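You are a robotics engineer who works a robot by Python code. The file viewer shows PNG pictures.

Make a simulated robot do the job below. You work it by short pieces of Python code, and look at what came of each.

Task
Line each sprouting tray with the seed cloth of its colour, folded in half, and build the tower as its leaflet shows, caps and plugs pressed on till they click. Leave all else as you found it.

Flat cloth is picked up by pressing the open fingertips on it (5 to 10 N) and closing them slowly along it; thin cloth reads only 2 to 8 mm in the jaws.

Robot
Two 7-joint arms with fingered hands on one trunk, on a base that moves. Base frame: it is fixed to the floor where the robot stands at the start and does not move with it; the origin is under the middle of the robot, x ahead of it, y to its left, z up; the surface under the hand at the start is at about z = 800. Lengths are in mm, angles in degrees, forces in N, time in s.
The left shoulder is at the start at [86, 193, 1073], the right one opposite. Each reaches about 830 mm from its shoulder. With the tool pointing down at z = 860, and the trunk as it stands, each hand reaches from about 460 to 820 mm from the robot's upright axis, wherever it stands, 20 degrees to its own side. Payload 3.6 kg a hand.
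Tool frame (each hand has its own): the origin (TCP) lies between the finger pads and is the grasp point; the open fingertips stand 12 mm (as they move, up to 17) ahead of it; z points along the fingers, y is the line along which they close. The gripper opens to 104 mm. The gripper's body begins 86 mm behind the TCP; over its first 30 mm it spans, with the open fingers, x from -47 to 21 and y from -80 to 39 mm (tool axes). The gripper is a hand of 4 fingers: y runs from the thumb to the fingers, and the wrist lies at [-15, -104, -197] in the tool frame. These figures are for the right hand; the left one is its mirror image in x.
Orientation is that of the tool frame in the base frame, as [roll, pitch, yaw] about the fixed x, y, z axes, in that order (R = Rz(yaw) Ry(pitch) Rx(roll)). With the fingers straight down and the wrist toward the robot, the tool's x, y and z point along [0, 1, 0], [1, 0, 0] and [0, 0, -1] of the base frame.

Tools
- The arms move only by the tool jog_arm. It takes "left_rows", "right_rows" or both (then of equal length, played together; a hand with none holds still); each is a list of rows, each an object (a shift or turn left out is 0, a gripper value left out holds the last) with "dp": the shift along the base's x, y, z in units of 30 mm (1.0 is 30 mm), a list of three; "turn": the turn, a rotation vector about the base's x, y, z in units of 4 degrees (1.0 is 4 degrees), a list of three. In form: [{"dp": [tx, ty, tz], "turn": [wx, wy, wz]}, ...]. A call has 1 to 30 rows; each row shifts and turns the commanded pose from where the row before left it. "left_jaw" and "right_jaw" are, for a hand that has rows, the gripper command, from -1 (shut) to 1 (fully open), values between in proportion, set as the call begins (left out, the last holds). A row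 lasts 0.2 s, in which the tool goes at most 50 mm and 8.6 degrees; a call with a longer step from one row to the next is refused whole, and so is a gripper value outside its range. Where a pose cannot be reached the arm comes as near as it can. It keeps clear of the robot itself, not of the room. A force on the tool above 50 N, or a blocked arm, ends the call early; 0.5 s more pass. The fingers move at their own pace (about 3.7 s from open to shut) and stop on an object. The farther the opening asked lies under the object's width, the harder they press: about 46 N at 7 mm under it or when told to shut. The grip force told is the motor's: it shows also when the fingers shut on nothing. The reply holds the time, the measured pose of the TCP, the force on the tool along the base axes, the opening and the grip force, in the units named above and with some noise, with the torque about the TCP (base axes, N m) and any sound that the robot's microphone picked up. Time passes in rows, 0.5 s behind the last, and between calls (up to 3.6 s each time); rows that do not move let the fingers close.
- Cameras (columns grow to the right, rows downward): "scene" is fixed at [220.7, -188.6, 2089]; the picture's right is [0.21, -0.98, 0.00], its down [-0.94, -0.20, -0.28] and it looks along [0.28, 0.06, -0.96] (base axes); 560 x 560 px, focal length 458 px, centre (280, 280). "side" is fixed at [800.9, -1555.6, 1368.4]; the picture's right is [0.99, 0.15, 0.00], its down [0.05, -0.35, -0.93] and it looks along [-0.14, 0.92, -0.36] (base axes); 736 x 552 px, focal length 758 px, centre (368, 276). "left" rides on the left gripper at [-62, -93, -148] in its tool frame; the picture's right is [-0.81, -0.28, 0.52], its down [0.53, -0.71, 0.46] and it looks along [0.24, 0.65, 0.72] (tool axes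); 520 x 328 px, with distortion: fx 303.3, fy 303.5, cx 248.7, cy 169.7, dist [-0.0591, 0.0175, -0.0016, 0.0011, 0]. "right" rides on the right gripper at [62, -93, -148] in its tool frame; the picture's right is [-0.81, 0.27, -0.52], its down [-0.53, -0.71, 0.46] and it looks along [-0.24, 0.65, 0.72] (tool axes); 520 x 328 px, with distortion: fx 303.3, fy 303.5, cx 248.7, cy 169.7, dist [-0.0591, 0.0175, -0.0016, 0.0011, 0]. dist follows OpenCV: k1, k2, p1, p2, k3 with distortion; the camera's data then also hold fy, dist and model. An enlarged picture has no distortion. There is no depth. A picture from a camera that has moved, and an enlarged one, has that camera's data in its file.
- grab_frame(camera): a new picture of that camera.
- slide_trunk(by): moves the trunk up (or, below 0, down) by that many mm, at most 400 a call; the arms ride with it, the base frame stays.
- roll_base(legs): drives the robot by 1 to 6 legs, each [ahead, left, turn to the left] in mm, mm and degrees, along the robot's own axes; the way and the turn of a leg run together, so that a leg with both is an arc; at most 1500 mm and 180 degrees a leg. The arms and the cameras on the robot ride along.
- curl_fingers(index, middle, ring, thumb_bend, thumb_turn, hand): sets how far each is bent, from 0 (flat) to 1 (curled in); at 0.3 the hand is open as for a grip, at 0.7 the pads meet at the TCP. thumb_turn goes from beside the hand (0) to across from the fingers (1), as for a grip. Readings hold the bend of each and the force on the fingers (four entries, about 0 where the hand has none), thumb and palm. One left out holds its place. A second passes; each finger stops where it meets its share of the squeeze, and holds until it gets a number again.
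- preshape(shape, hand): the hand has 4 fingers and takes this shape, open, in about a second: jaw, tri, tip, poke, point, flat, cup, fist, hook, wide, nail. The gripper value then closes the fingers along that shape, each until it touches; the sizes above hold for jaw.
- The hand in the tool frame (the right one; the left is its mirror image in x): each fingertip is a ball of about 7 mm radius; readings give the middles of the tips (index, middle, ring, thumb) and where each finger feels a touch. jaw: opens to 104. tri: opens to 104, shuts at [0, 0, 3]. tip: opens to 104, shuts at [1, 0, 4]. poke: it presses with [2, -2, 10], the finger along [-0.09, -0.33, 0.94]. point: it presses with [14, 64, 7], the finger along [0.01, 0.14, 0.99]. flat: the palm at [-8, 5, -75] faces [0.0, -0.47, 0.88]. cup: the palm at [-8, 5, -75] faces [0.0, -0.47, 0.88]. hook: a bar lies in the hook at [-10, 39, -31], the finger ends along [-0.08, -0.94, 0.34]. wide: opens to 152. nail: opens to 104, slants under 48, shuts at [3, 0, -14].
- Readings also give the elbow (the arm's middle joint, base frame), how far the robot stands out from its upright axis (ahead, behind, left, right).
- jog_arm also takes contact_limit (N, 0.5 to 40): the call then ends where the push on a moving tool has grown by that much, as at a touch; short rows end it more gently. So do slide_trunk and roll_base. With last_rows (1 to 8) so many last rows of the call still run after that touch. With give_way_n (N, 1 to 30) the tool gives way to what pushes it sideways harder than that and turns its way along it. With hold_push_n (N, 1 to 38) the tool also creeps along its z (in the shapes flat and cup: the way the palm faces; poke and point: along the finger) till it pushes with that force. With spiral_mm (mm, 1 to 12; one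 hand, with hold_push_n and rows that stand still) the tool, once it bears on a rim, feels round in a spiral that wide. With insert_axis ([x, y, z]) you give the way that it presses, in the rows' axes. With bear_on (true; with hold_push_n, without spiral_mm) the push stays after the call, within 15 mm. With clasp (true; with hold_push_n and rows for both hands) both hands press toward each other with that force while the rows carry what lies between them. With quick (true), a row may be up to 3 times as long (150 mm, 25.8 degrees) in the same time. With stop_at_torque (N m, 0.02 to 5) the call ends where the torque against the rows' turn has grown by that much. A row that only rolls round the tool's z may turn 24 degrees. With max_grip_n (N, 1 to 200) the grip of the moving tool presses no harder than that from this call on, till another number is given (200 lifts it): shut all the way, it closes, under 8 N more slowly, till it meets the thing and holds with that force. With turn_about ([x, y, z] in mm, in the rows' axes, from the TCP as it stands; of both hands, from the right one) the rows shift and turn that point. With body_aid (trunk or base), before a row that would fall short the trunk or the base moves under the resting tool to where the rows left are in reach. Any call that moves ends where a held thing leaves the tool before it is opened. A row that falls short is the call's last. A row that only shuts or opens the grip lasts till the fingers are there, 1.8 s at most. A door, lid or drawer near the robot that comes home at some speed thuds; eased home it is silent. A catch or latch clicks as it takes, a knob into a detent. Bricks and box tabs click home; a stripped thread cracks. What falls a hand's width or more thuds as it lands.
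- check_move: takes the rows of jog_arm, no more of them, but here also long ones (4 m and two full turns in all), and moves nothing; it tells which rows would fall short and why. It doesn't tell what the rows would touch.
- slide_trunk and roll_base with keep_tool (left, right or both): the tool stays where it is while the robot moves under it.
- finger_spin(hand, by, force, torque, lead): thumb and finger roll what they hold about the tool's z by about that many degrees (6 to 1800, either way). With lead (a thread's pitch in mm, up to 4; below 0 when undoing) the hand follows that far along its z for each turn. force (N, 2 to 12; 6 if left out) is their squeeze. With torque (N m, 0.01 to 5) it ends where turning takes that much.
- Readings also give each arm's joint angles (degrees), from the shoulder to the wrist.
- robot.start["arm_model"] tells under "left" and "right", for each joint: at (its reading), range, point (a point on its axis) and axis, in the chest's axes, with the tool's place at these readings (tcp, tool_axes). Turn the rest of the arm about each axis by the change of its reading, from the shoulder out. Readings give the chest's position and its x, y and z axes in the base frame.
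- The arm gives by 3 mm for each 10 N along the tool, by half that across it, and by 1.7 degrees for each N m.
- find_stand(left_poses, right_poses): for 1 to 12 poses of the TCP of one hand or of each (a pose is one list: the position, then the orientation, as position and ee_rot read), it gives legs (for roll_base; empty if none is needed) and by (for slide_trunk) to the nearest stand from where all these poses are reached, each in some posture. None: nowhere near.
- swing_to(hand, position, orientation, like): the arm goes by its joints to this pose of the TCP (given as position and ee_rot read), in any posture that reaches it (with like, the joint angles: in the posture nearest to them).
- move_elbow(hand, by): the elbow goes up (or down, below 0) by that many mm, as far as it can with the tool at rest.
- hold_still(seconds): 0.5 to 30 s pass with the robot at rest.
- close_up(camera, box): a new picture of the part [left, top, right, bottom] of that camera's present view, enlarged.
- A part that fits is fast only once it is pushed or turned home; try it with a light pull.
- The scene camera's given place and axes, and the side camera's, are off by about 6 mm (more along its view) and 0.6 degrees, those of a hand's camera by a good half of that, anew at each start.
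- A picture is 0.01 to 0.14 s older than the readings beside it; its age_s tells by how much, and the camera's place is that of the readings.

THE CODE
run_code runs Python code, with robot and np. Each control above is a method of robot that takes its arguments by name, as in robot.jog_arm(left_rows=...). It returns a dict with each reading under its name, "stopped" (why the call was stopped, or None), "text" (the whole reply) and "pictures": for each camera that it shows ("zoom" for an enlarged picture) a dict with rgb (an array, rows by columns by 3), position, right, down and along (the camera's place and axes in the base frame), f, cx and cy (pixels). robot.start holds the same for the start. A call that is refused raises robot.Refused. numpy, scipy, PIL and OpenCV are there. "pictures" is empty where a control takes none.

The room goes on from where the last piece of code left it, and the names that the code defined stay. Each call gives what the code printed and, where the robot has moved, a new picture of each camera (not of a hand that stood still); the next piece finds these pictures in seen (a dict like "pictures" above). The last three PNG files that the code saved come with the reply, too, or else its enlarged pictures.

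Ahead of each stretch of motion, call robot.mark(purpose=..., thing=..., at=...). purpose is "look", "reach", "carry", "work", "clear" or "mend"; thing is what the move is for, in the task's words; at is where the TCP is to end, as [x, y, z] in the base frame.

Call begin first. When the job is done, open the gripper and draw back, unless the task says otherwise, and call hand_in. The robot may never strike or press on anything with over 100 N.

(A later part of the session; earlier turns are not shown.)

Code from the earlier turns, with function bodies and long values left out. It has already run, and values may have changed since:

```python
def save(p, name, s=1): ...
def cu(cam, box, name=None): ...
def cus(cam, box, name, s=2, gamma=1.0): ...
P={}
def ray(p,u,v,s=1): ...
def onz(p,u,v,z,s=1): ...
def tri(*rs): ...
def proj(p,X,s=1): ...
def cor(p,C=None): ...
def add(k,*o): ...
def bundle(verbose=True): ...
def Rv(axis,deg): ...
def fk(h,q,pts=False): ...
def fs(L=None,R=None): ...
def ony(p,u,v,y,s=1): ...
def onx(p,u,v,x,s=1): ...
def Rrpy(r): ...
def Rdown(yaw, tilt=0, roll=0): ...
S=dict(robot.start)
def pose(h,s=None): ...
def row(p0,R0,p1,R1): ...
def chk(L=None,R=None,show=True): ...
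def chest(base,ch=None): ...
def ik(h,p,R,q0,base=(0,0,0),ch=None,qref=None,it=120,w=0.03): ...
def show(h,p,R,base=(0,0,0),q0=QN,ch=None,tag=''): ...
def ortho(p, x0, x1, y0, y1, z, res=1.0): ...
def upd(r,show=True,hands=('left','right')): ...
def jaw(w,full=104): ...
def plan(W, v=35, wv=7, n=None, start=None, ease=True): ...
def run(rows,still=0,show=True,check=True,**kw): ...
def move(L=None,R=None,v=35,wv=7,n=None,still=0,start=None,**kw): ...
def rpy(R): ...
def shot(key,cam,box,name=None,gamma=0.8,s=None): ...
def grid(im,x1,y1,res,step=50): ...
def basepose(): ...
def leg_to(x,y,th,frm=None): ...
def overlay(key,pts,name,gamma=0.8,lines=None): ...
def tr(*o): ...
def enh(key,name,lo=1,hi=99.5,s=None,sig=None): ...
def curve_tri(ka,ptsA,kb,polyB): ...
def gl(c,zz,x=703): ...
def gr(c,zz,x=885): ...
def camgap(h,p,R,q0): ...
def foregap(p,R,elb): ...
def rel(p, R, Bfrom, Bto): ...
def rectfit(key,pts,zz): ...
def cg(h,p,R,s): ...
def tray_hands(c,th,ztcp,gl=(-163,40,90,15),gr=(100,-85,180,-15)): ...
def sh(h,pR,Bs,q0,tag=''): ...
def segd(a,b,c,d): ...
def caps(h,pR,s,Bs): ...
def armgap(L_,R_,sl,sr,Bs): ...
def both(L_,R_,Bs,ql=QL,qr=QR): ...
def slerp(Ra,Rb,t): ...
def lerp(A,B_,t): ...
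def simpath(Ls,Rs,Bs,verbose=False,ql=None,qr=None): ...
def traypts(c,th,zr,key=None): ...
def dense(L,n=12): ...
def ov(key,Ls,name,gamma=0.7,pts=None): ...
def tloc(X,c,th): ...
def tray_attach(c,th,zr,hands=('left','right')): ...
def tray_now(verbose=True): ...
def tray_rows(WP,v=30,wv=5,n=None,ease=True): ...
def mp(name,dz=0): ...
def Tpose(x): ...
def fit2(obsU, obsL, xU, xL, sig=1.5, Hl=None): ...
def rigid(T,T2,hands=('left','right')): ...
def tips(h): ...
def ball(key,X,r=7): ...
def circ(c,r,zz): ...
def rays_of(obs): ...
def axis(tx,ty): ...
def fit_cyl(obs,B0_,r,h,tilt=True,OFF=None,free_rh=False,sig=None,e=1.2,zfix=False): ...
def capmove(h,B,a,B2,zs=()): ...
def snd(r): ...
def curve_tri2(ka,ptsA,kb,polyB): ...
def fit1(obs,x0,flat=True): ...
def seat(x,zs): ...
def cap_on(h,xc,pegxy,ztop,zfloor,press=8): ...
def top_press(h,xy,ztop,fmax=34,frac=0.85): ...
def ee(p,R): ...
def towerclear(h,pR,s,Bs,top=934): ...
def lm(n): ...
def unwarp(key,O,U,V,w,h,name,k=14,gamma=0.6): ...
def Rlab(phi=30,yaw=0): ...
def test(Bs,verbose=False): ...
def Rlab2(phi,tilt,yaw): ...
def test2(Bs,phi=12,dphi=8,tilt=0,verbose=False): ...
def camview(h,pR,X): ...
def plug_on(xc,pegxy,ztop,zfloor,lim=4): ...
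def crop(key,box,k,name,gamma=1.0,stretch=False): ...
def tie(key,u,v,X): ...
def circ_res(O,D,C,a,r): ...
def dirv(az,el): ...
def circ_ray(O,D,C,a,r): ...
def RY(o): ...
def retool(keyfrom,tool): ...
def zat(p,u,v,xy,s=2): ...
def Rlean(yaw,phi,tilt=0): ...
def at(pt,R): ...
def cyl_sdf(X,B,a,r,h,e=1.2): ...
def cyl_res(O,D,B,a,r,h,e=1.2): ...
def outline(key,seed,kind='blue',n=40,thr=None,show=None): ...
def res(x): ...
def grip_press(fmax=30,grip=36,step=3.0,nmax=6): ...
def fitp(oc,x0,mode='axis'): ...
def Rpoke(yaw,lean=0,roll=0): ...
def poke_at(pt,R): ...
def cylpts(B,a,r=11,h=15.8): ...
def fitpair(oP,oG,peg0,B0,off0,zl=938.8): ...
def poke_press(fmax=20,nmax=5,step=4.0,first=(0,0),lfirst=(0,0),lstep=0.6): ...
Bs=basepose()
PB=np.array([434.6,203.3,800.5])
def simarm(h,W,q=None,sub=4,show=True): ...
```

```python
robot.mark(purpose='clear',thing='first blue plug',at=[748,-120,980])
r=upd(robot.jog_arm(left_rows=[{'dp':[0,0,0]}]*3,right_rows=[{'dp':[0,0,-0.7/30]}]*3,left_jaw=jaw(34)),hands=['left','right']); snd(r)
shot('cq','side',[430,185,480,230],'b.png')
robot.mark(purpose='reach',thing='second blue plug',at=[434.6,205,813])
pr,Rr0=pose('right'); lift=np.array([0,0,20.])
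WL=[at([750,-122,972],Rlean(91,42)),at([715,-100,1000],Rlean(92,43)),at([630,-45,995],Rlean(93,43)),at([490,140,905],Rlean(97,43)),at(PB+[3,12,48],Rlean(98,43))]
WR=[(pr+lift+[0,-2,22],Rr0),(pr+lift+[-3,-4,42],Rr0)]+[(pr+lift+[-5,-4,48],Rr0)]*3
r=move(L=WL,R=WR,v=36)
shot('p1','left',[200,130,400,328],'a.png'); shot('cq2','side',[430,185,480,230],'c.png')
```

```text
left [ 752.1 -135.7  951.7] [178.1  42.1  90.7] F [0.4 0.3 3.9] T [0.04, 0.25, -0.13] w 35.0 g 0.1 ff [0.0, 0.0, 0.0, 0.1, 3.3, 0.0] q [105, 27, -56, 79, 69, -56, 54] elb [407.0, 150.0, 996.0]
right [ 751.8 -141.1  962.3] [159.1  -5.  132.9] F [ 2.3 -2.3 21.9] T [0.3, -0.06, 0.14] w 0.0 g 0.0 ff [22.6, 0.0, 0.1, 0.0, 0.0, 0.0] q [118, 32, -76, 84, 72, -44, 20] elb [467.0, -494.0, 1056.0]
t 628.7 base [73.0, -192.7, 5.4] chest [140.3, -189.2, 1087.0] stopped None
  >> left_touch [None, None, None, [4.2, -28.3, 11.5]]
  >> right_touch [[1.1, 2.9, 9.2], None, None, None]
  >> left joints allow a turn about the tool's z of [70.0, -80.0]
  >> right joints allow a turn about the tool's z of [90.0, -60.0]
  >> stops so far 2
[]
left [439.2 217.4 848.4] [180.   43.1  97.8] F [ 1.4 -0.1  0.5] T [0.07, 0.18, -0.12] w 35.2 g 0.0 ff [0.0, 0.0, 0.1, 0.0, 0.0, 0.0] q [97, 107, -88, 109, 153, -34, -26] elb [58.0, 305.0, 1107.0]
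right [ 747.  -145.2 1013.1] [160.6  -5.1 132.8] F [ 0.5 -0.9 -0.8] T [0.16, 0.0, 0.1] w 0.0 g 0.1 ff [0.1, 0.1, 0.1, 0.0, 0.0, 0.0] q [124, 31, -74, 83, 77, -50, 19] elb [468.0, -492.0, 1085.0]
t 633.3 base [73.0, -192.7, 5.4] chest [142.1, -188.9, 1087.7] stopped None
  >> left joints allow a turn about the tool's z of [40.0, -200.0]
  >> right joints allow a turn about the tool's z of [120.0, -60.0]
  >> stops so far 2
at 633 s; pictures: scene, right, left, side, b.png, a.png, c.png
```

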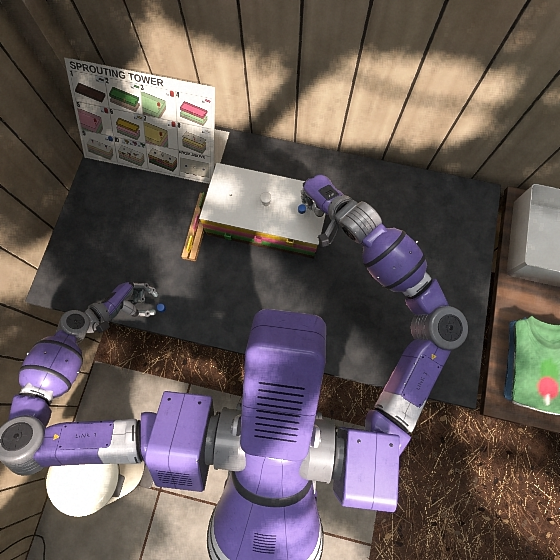

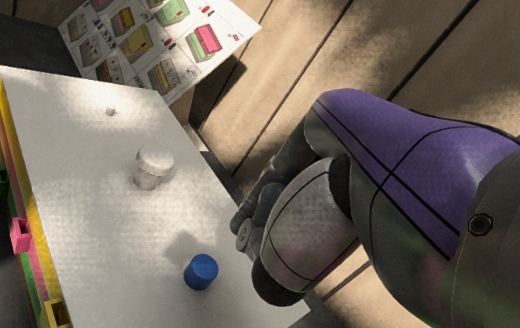

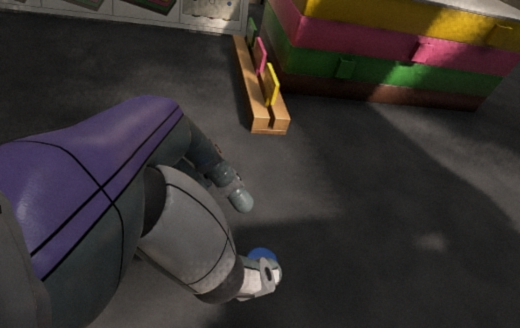

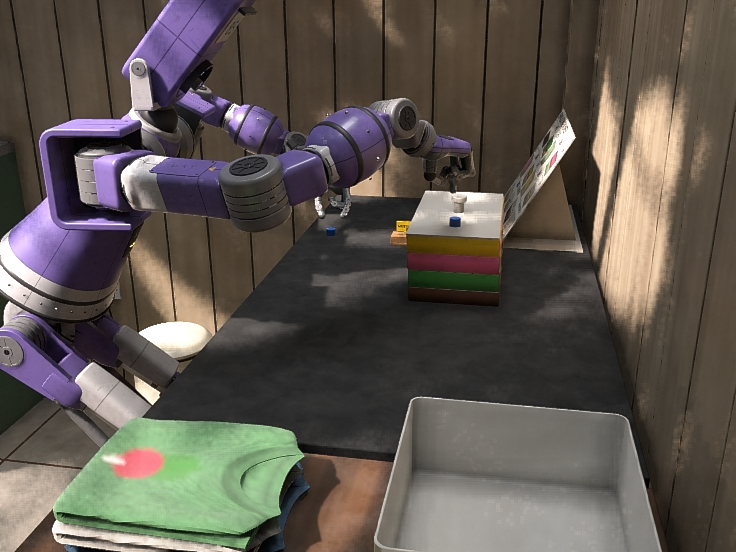

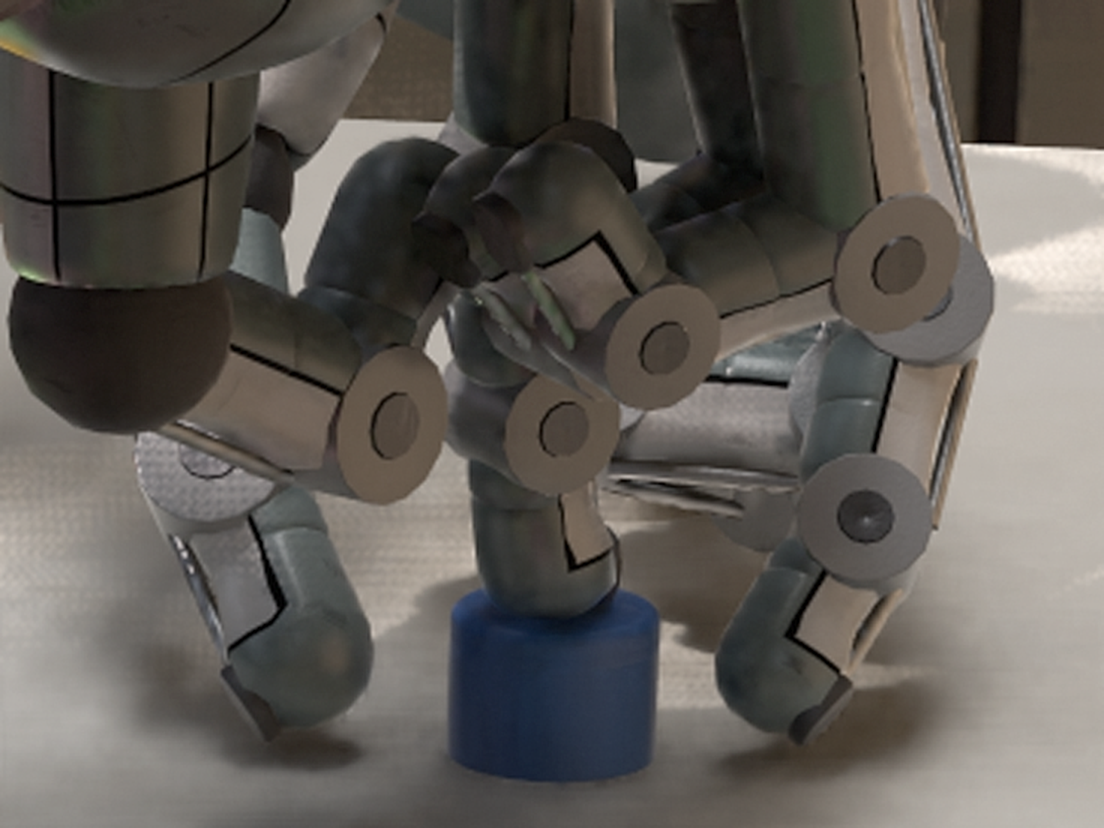

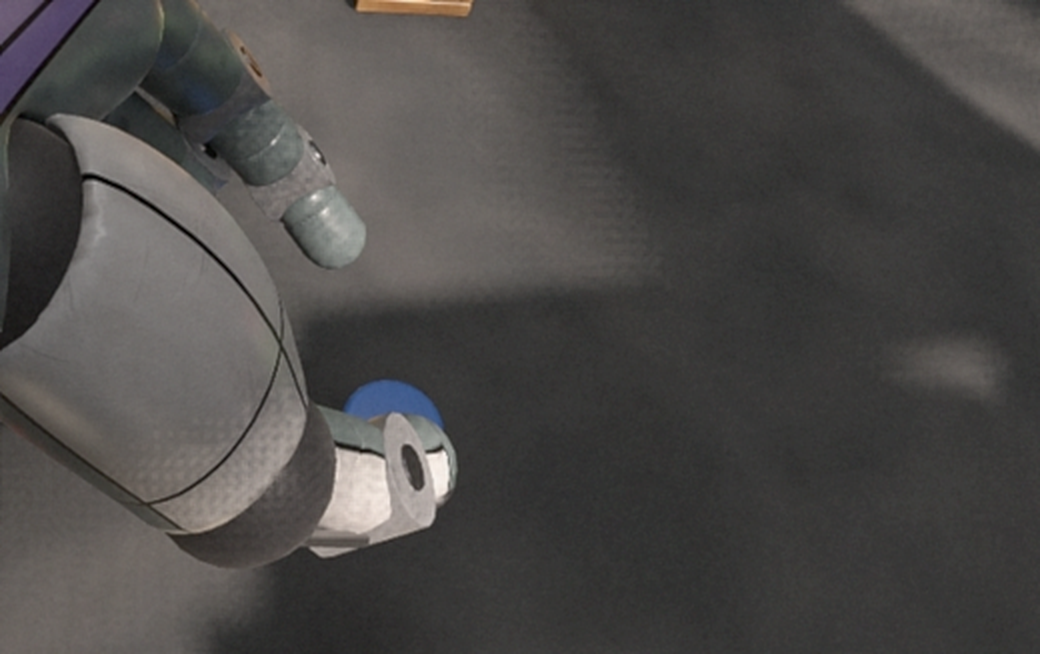

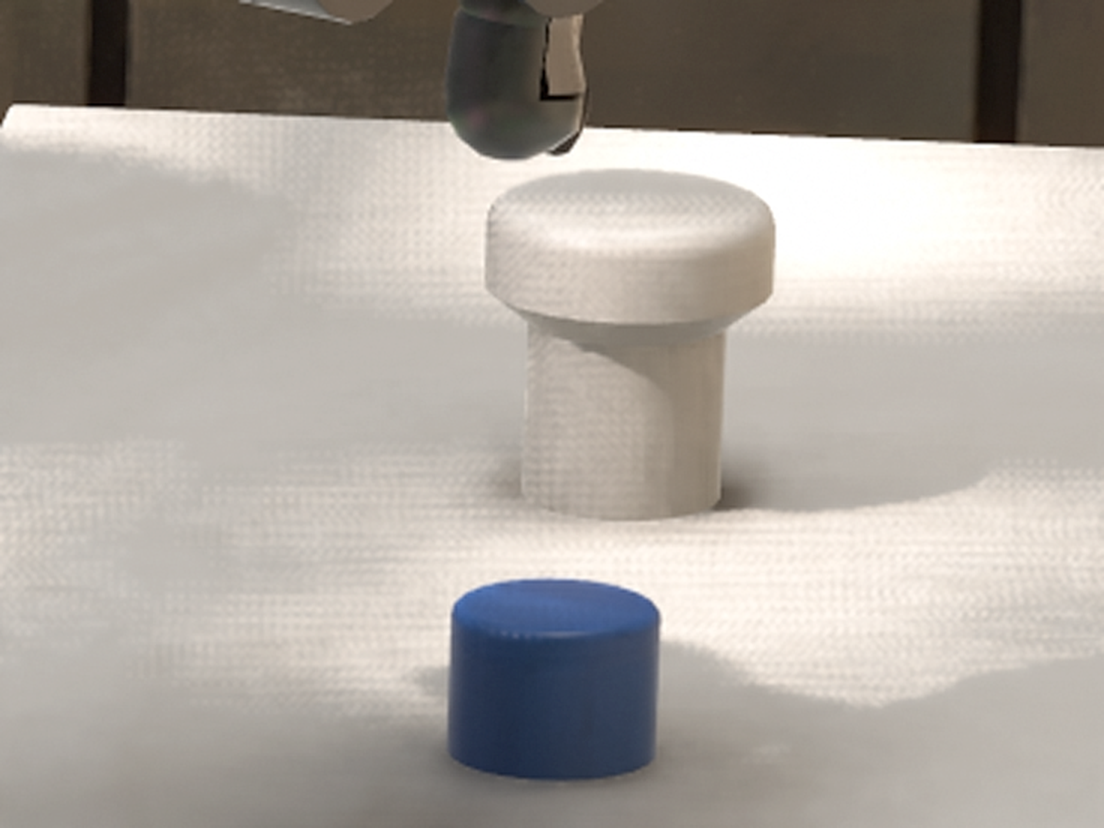

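```python
shot('sc3','scene',[130,280,180,330],'a.png'); shot('cq','side',[308,200,358,240],'b.png'); shot('g1','left',[225,225,305,295],'c.png'); print(tips('left')[0],tips('left')[3])
```

```text
[463.34 218.03 845.13] [414.2  211.98 846.28]
at 633 s; pictures: a.png, b.png, c.png
```

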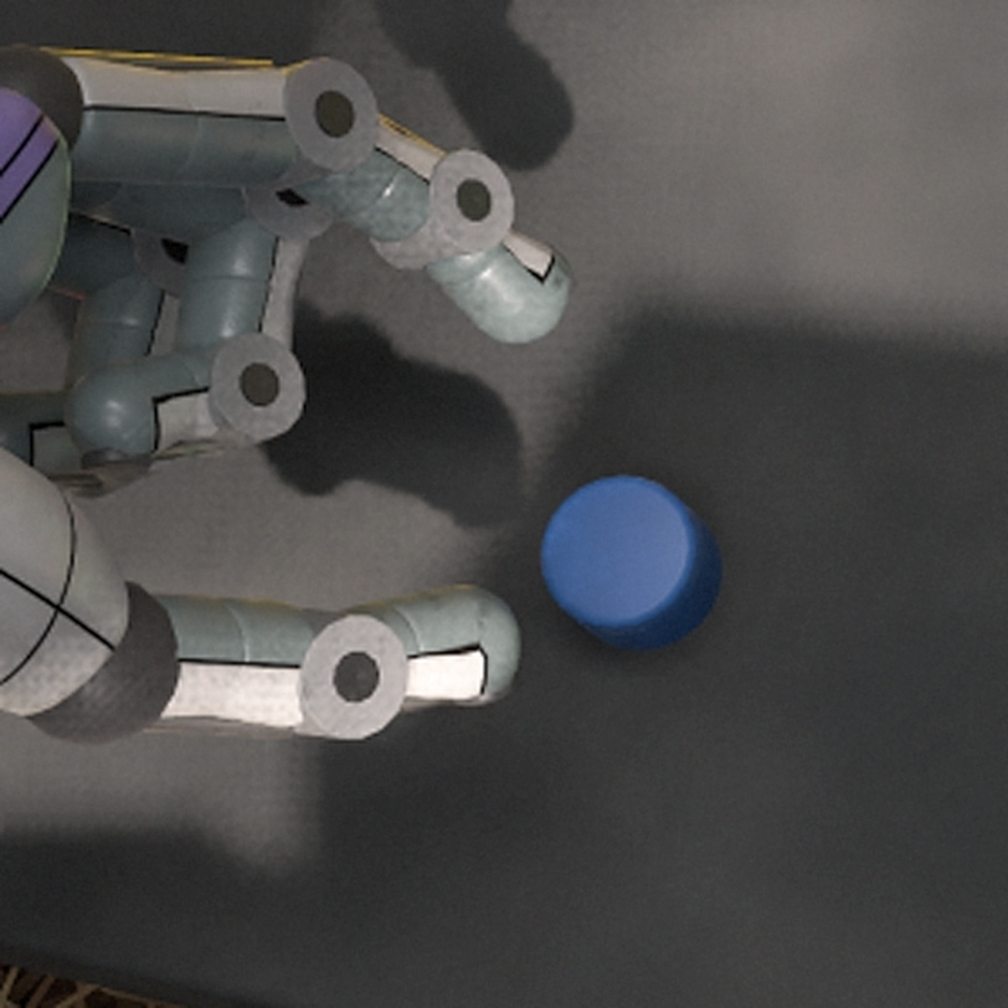

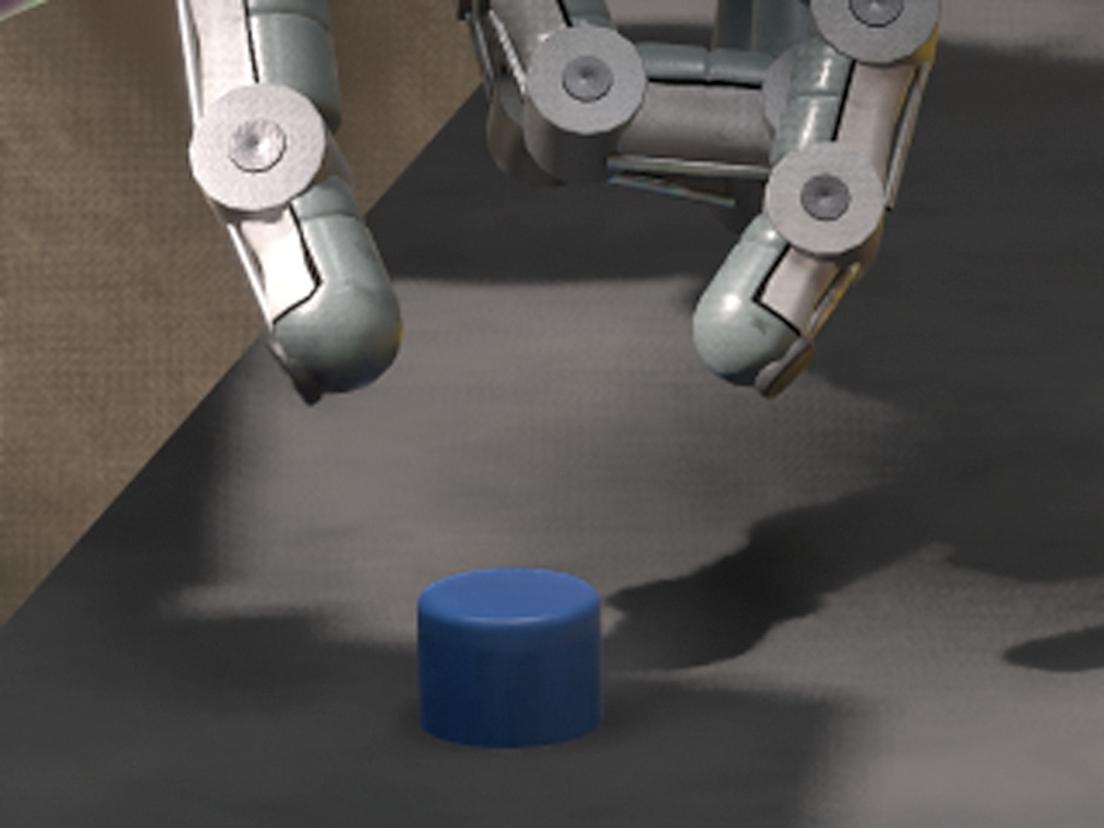

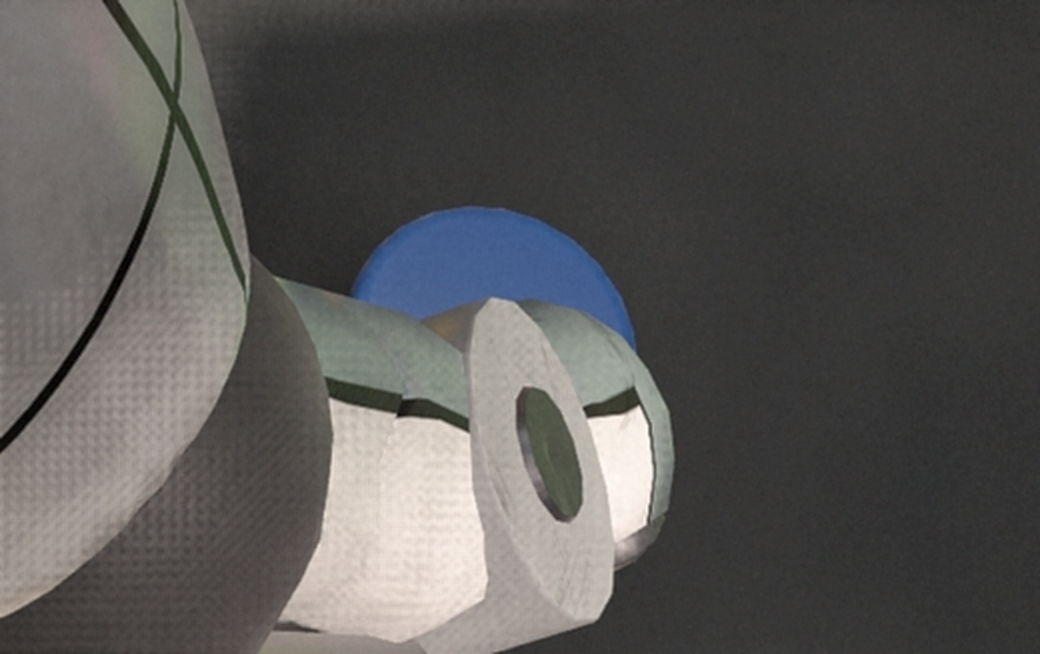

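```python
ti=tr(('sc3',521,295),('cq',750,330)); tt=tr(('sc3',468,638),('cq',337,330)); tp=tr(('sc3',619,551),('cq',509,595)); print(ti,tt,tp)
mid=(ti[0]+tt[0])/2; d=tp[0]+[0,0,-4.3]-mid; print('shift',d,'pinch dir',(ti[0]-tt[0])/np.linalg.norm(ti[0]-tt[0]),pose('left')[1][:,1])
p,R=pose('left'); print(p+d)
d2=d-0.8*R[:,2]*0   # tips stay on their line as they close
r=move(L=[(p+d,R)],n=6,show=False,left_jaw=jaw(31)); print(pose('left')[0],S['left_wrist_force'],S['left_finger forces'])
shot('sc3','scene',[135,285,180,330],'a.png'); shot('cq','side',[308,205,358,245],'b.png')
```

```text
(array([461.33, 217.68, 845.26]), array([0., 0.])) (array([412.78, 211.31, 845.17]), array([0.5, 0.5])) (array([434.2 , 203.77, 815.25]), array([0., 0.]))
shift [ -2.86 -10.73 -34.26] pinch dir [0.99 0.13 0.  ] [0.99 0.14 0.  ]
[436.34 206.67 814.14]
[434.8 206.1 816.1] [1.1, 0.0, 0.4] [0.1, 0.0, 0.0, 0.0, 0.1, 0.0]
at 636 s; pictures: scene, left, side, a.png, b.png
```

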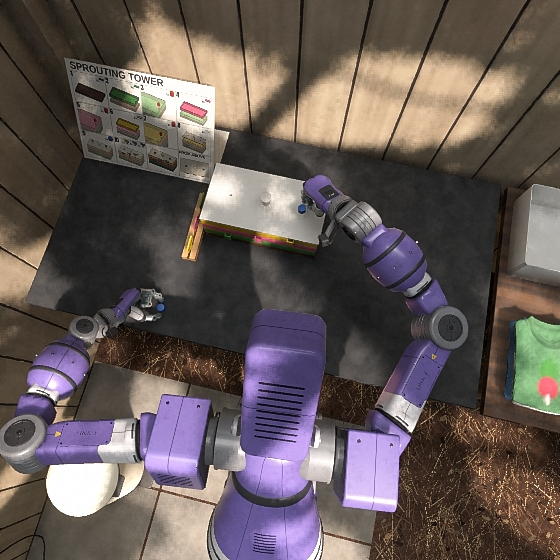

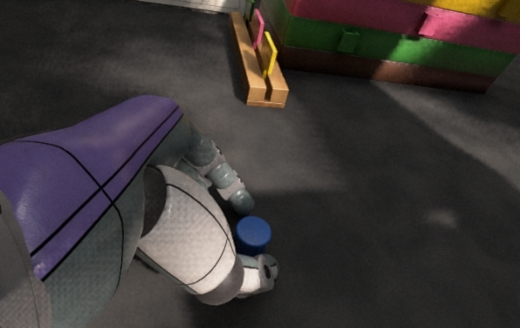

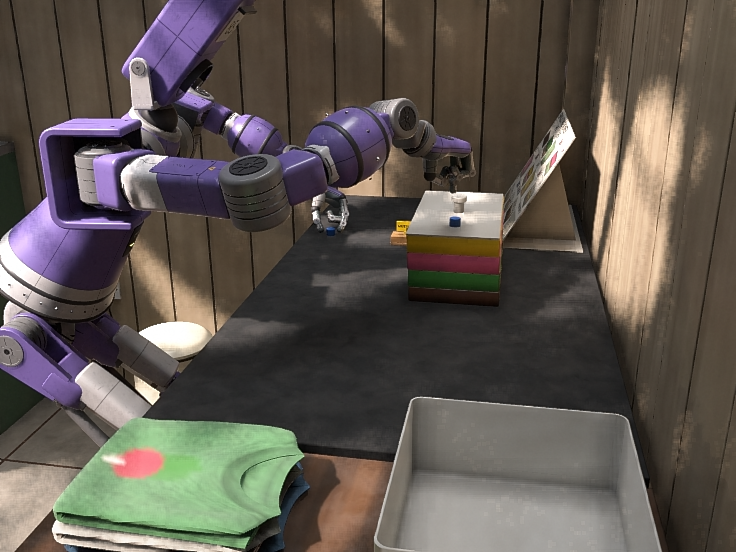

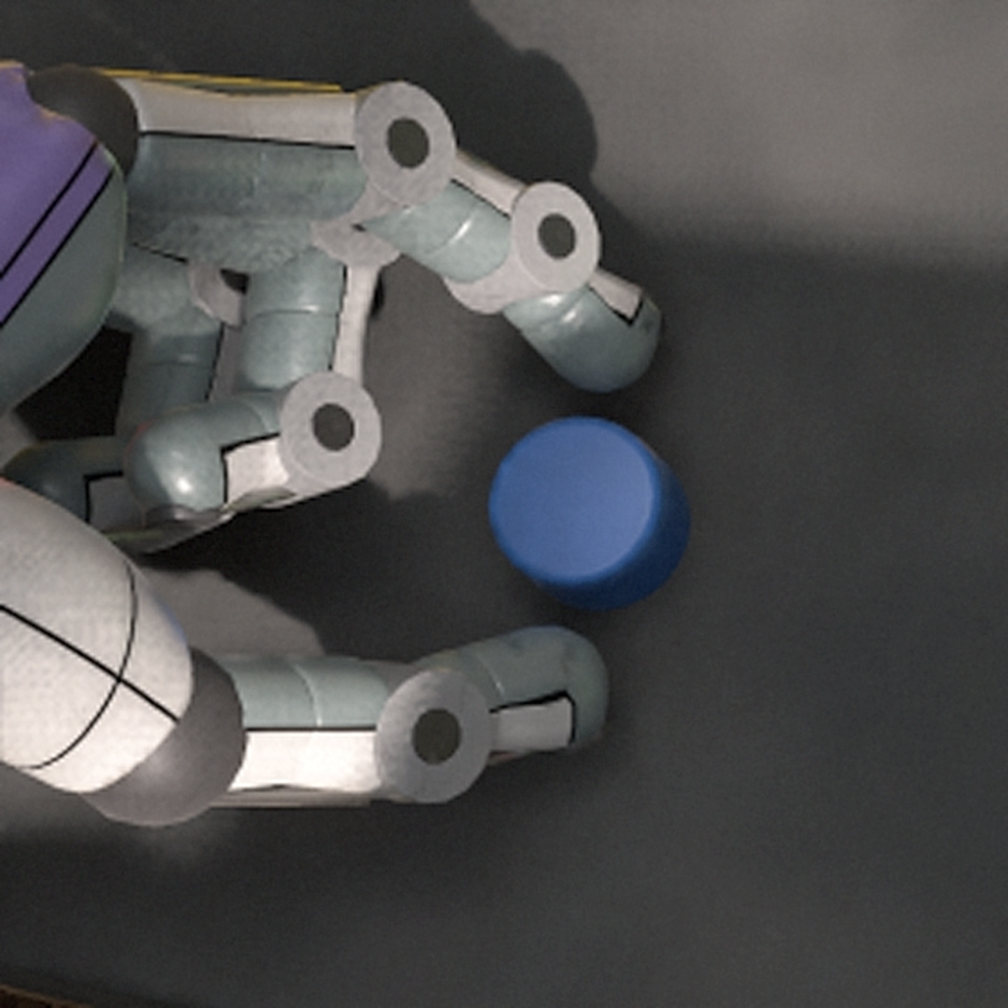

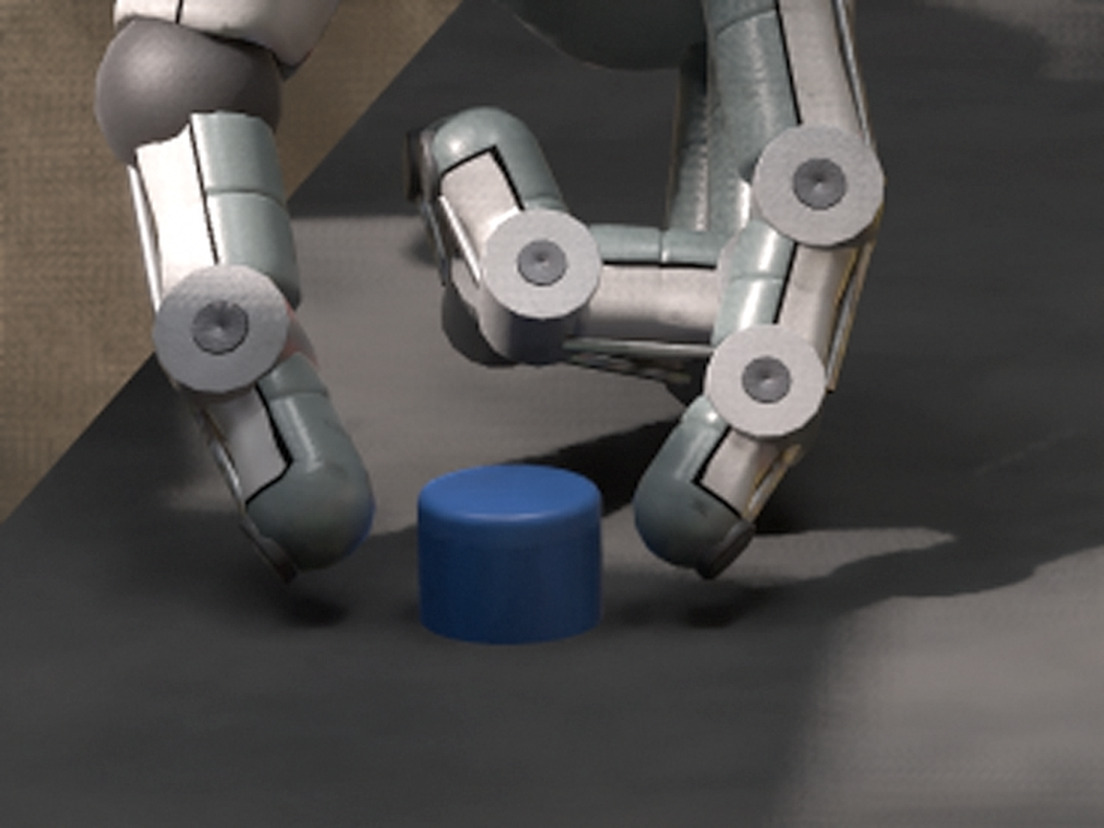

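```python
r=upd(robot.jog_arm(left_rows=[{'dp':[0.5/30,-0.4/30,-1.3/30]}]*2+[{'dp':[0,0,0]}]*5,left_jaw=-1,max_grip_n=7),hands=['left']); print(S['left_fingertips'])
shot('sc3','scene',[135,285,180,330],'a.png'); shot('cq','side',[308,205,358,245],'b.png')
shot('pegS','scene',[210,172,250,212],'c.png'); shot('pegR','right',[85,85,135,135])
```

```text
left [435.9 205.3 813.5] [180.   43.2  98.3] F [ 1.4 -0.3  0.3] T [0.07, 0.16, -0.1] w 18.7 g 6.7 ff [5.3, 0.0, 0.1, 0.1, 5.3, 0.0] q [105, 105, -101, 110, 152, -29, -29] elb [61.0, 307.0, 1089.0]
t 637.4 base [73.0, -192.7, 5.4] chest [142.2, -188.9, 1087.0] stopped None
  >> left_mean force [1.31, -0.18, 0.52]
  >> left_touch [[-0.8, 9.8, 3.2], None, None, [0.0, -10.9, 2.2]]
  >> right_mean force [0.61, -0.95, -0.8]
  >> left joints allow a turn about the tool's z of [30.0, -10.0]
  >> stops so far 2
[[-0.2, 15.3, 3.8], [9.0, -3.2, -54.4], [24.8, -7.1, -62.1], [0.2, -17.5, 2.7]]
at 637 s; pictures: scene, left, side, a.png, b.png, c.png
```

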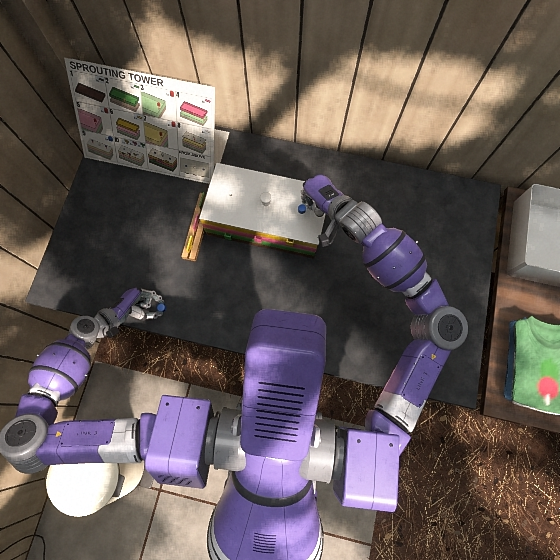

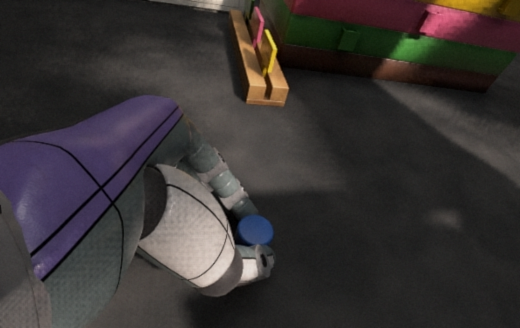

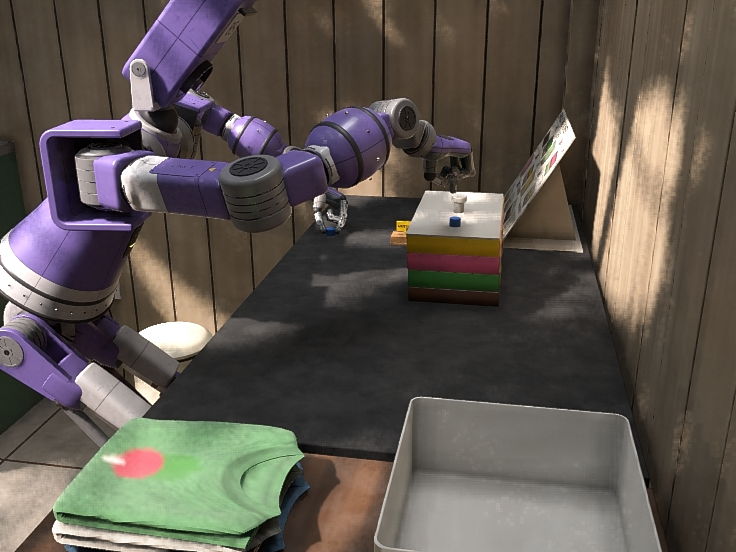

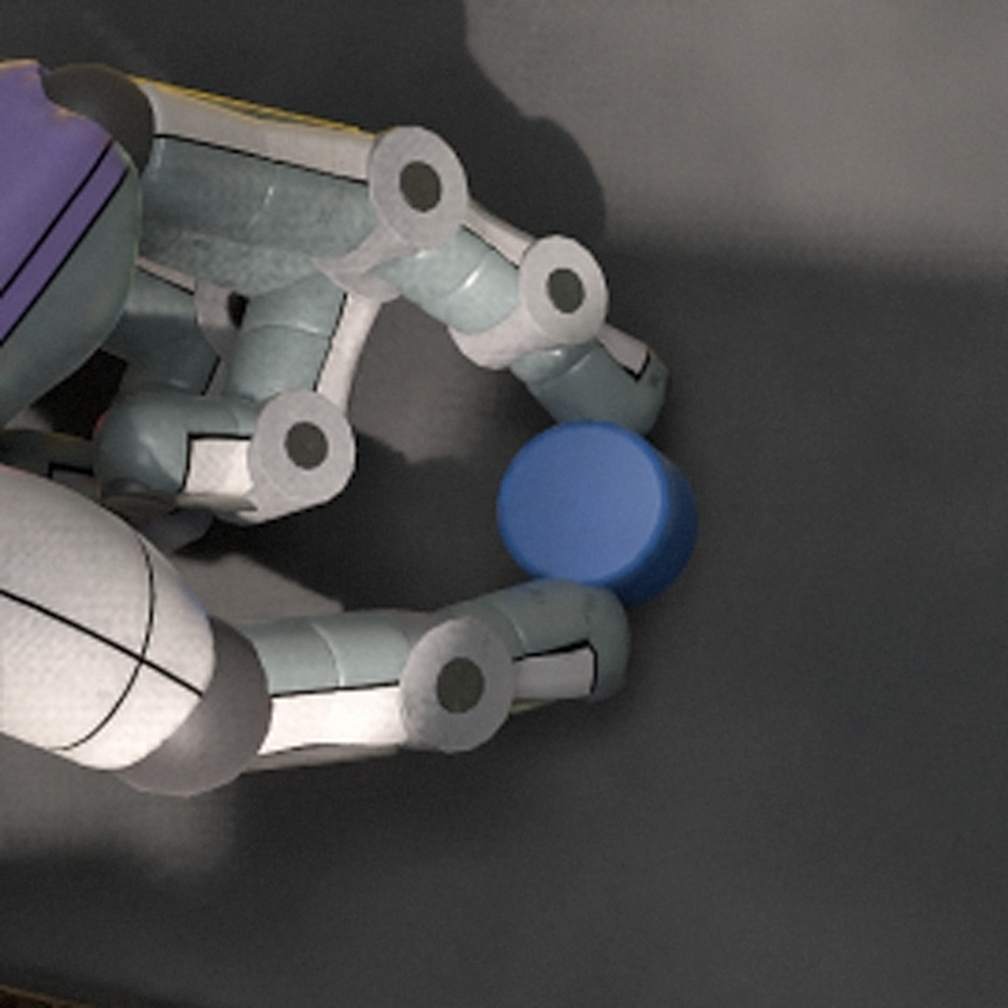

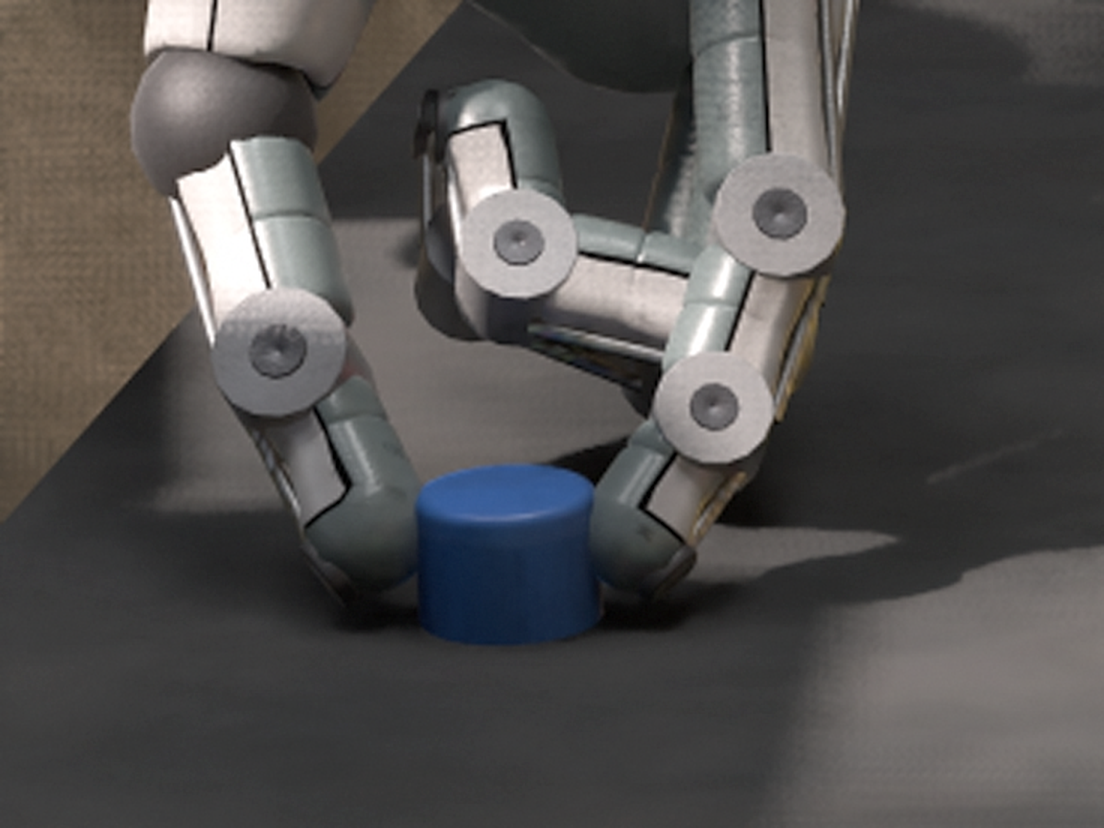

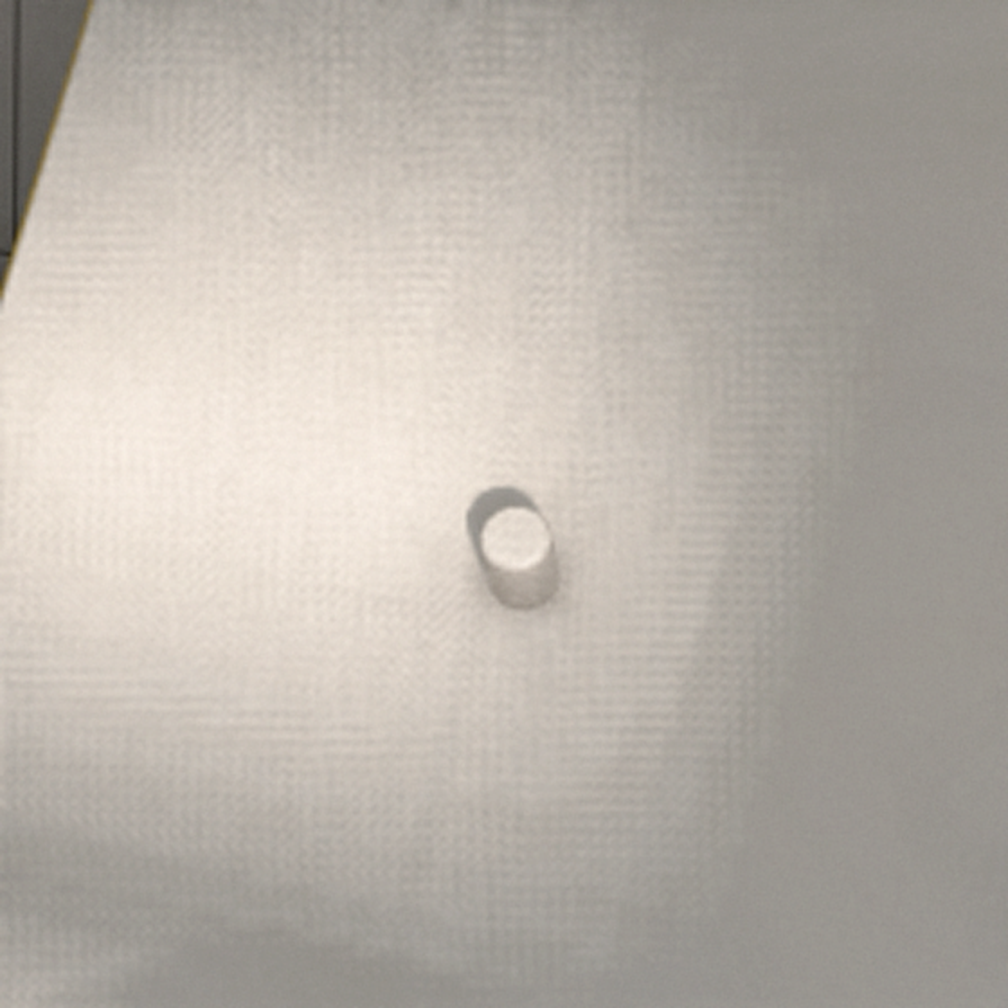

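```python
robot.mark(purpose='carry',thing="second blue plug onto the lid's left peg",at=[757,65,958])
pegL=onz(cor(P['pegS']),516,538,948.9,1.8); print(pegL)
p,R=pose('left')
W=[(p+[3,-1,28],R),at([560,145,955],Rlean(96,43)),at([690,88,985],Rlean(93,43)),at([pegL[0],pegL[1],966.5],Rlean(92,43))]
r=move(L=W,v=32); print(S['left_fingertips'])
shot('sc3','scene',[210,172,250,212],'a.png'); shot('cq','side',[440,170,480,205],'b.png'); shot('r1','right',[85,80,145,130],'c.png')
```

```text
[757.04  62.89 948.9 ]
left [756.5  65.3 968.9] [-180.    43.2   91.9] F [ 1.3 -0.1  0.3] T [0.05, 0.15, -0.14] w 18.2 g 7.1 ff [5.8, 0.1, 0.0, 0.1, 5.8, 0.0] q [113, 44, -63, 61, 104, -58, 20] elb [364.0, 223.0, 1044.0]
t 641.3 base [73.0, -192.7, 5.4] chest [142.2, -188.8, 1086.7] stopped None
  >> left_touch [[-0.6, 11.0, 3.2], None, None, [-0.5, -11.5, 2.0]]
  >> left joints allow a turn about the tool's z of [40.0, -80.0]
  >> stops so far 2
[[-0.2, 15.3, 3.8], [8.4, -1.7, -58.6], [25.8, -4.1, -66.2], [-1.2, -16.5, 3.3]]
at 641 s; pictures: scene, left, side, a.png, b.png, c.png
```

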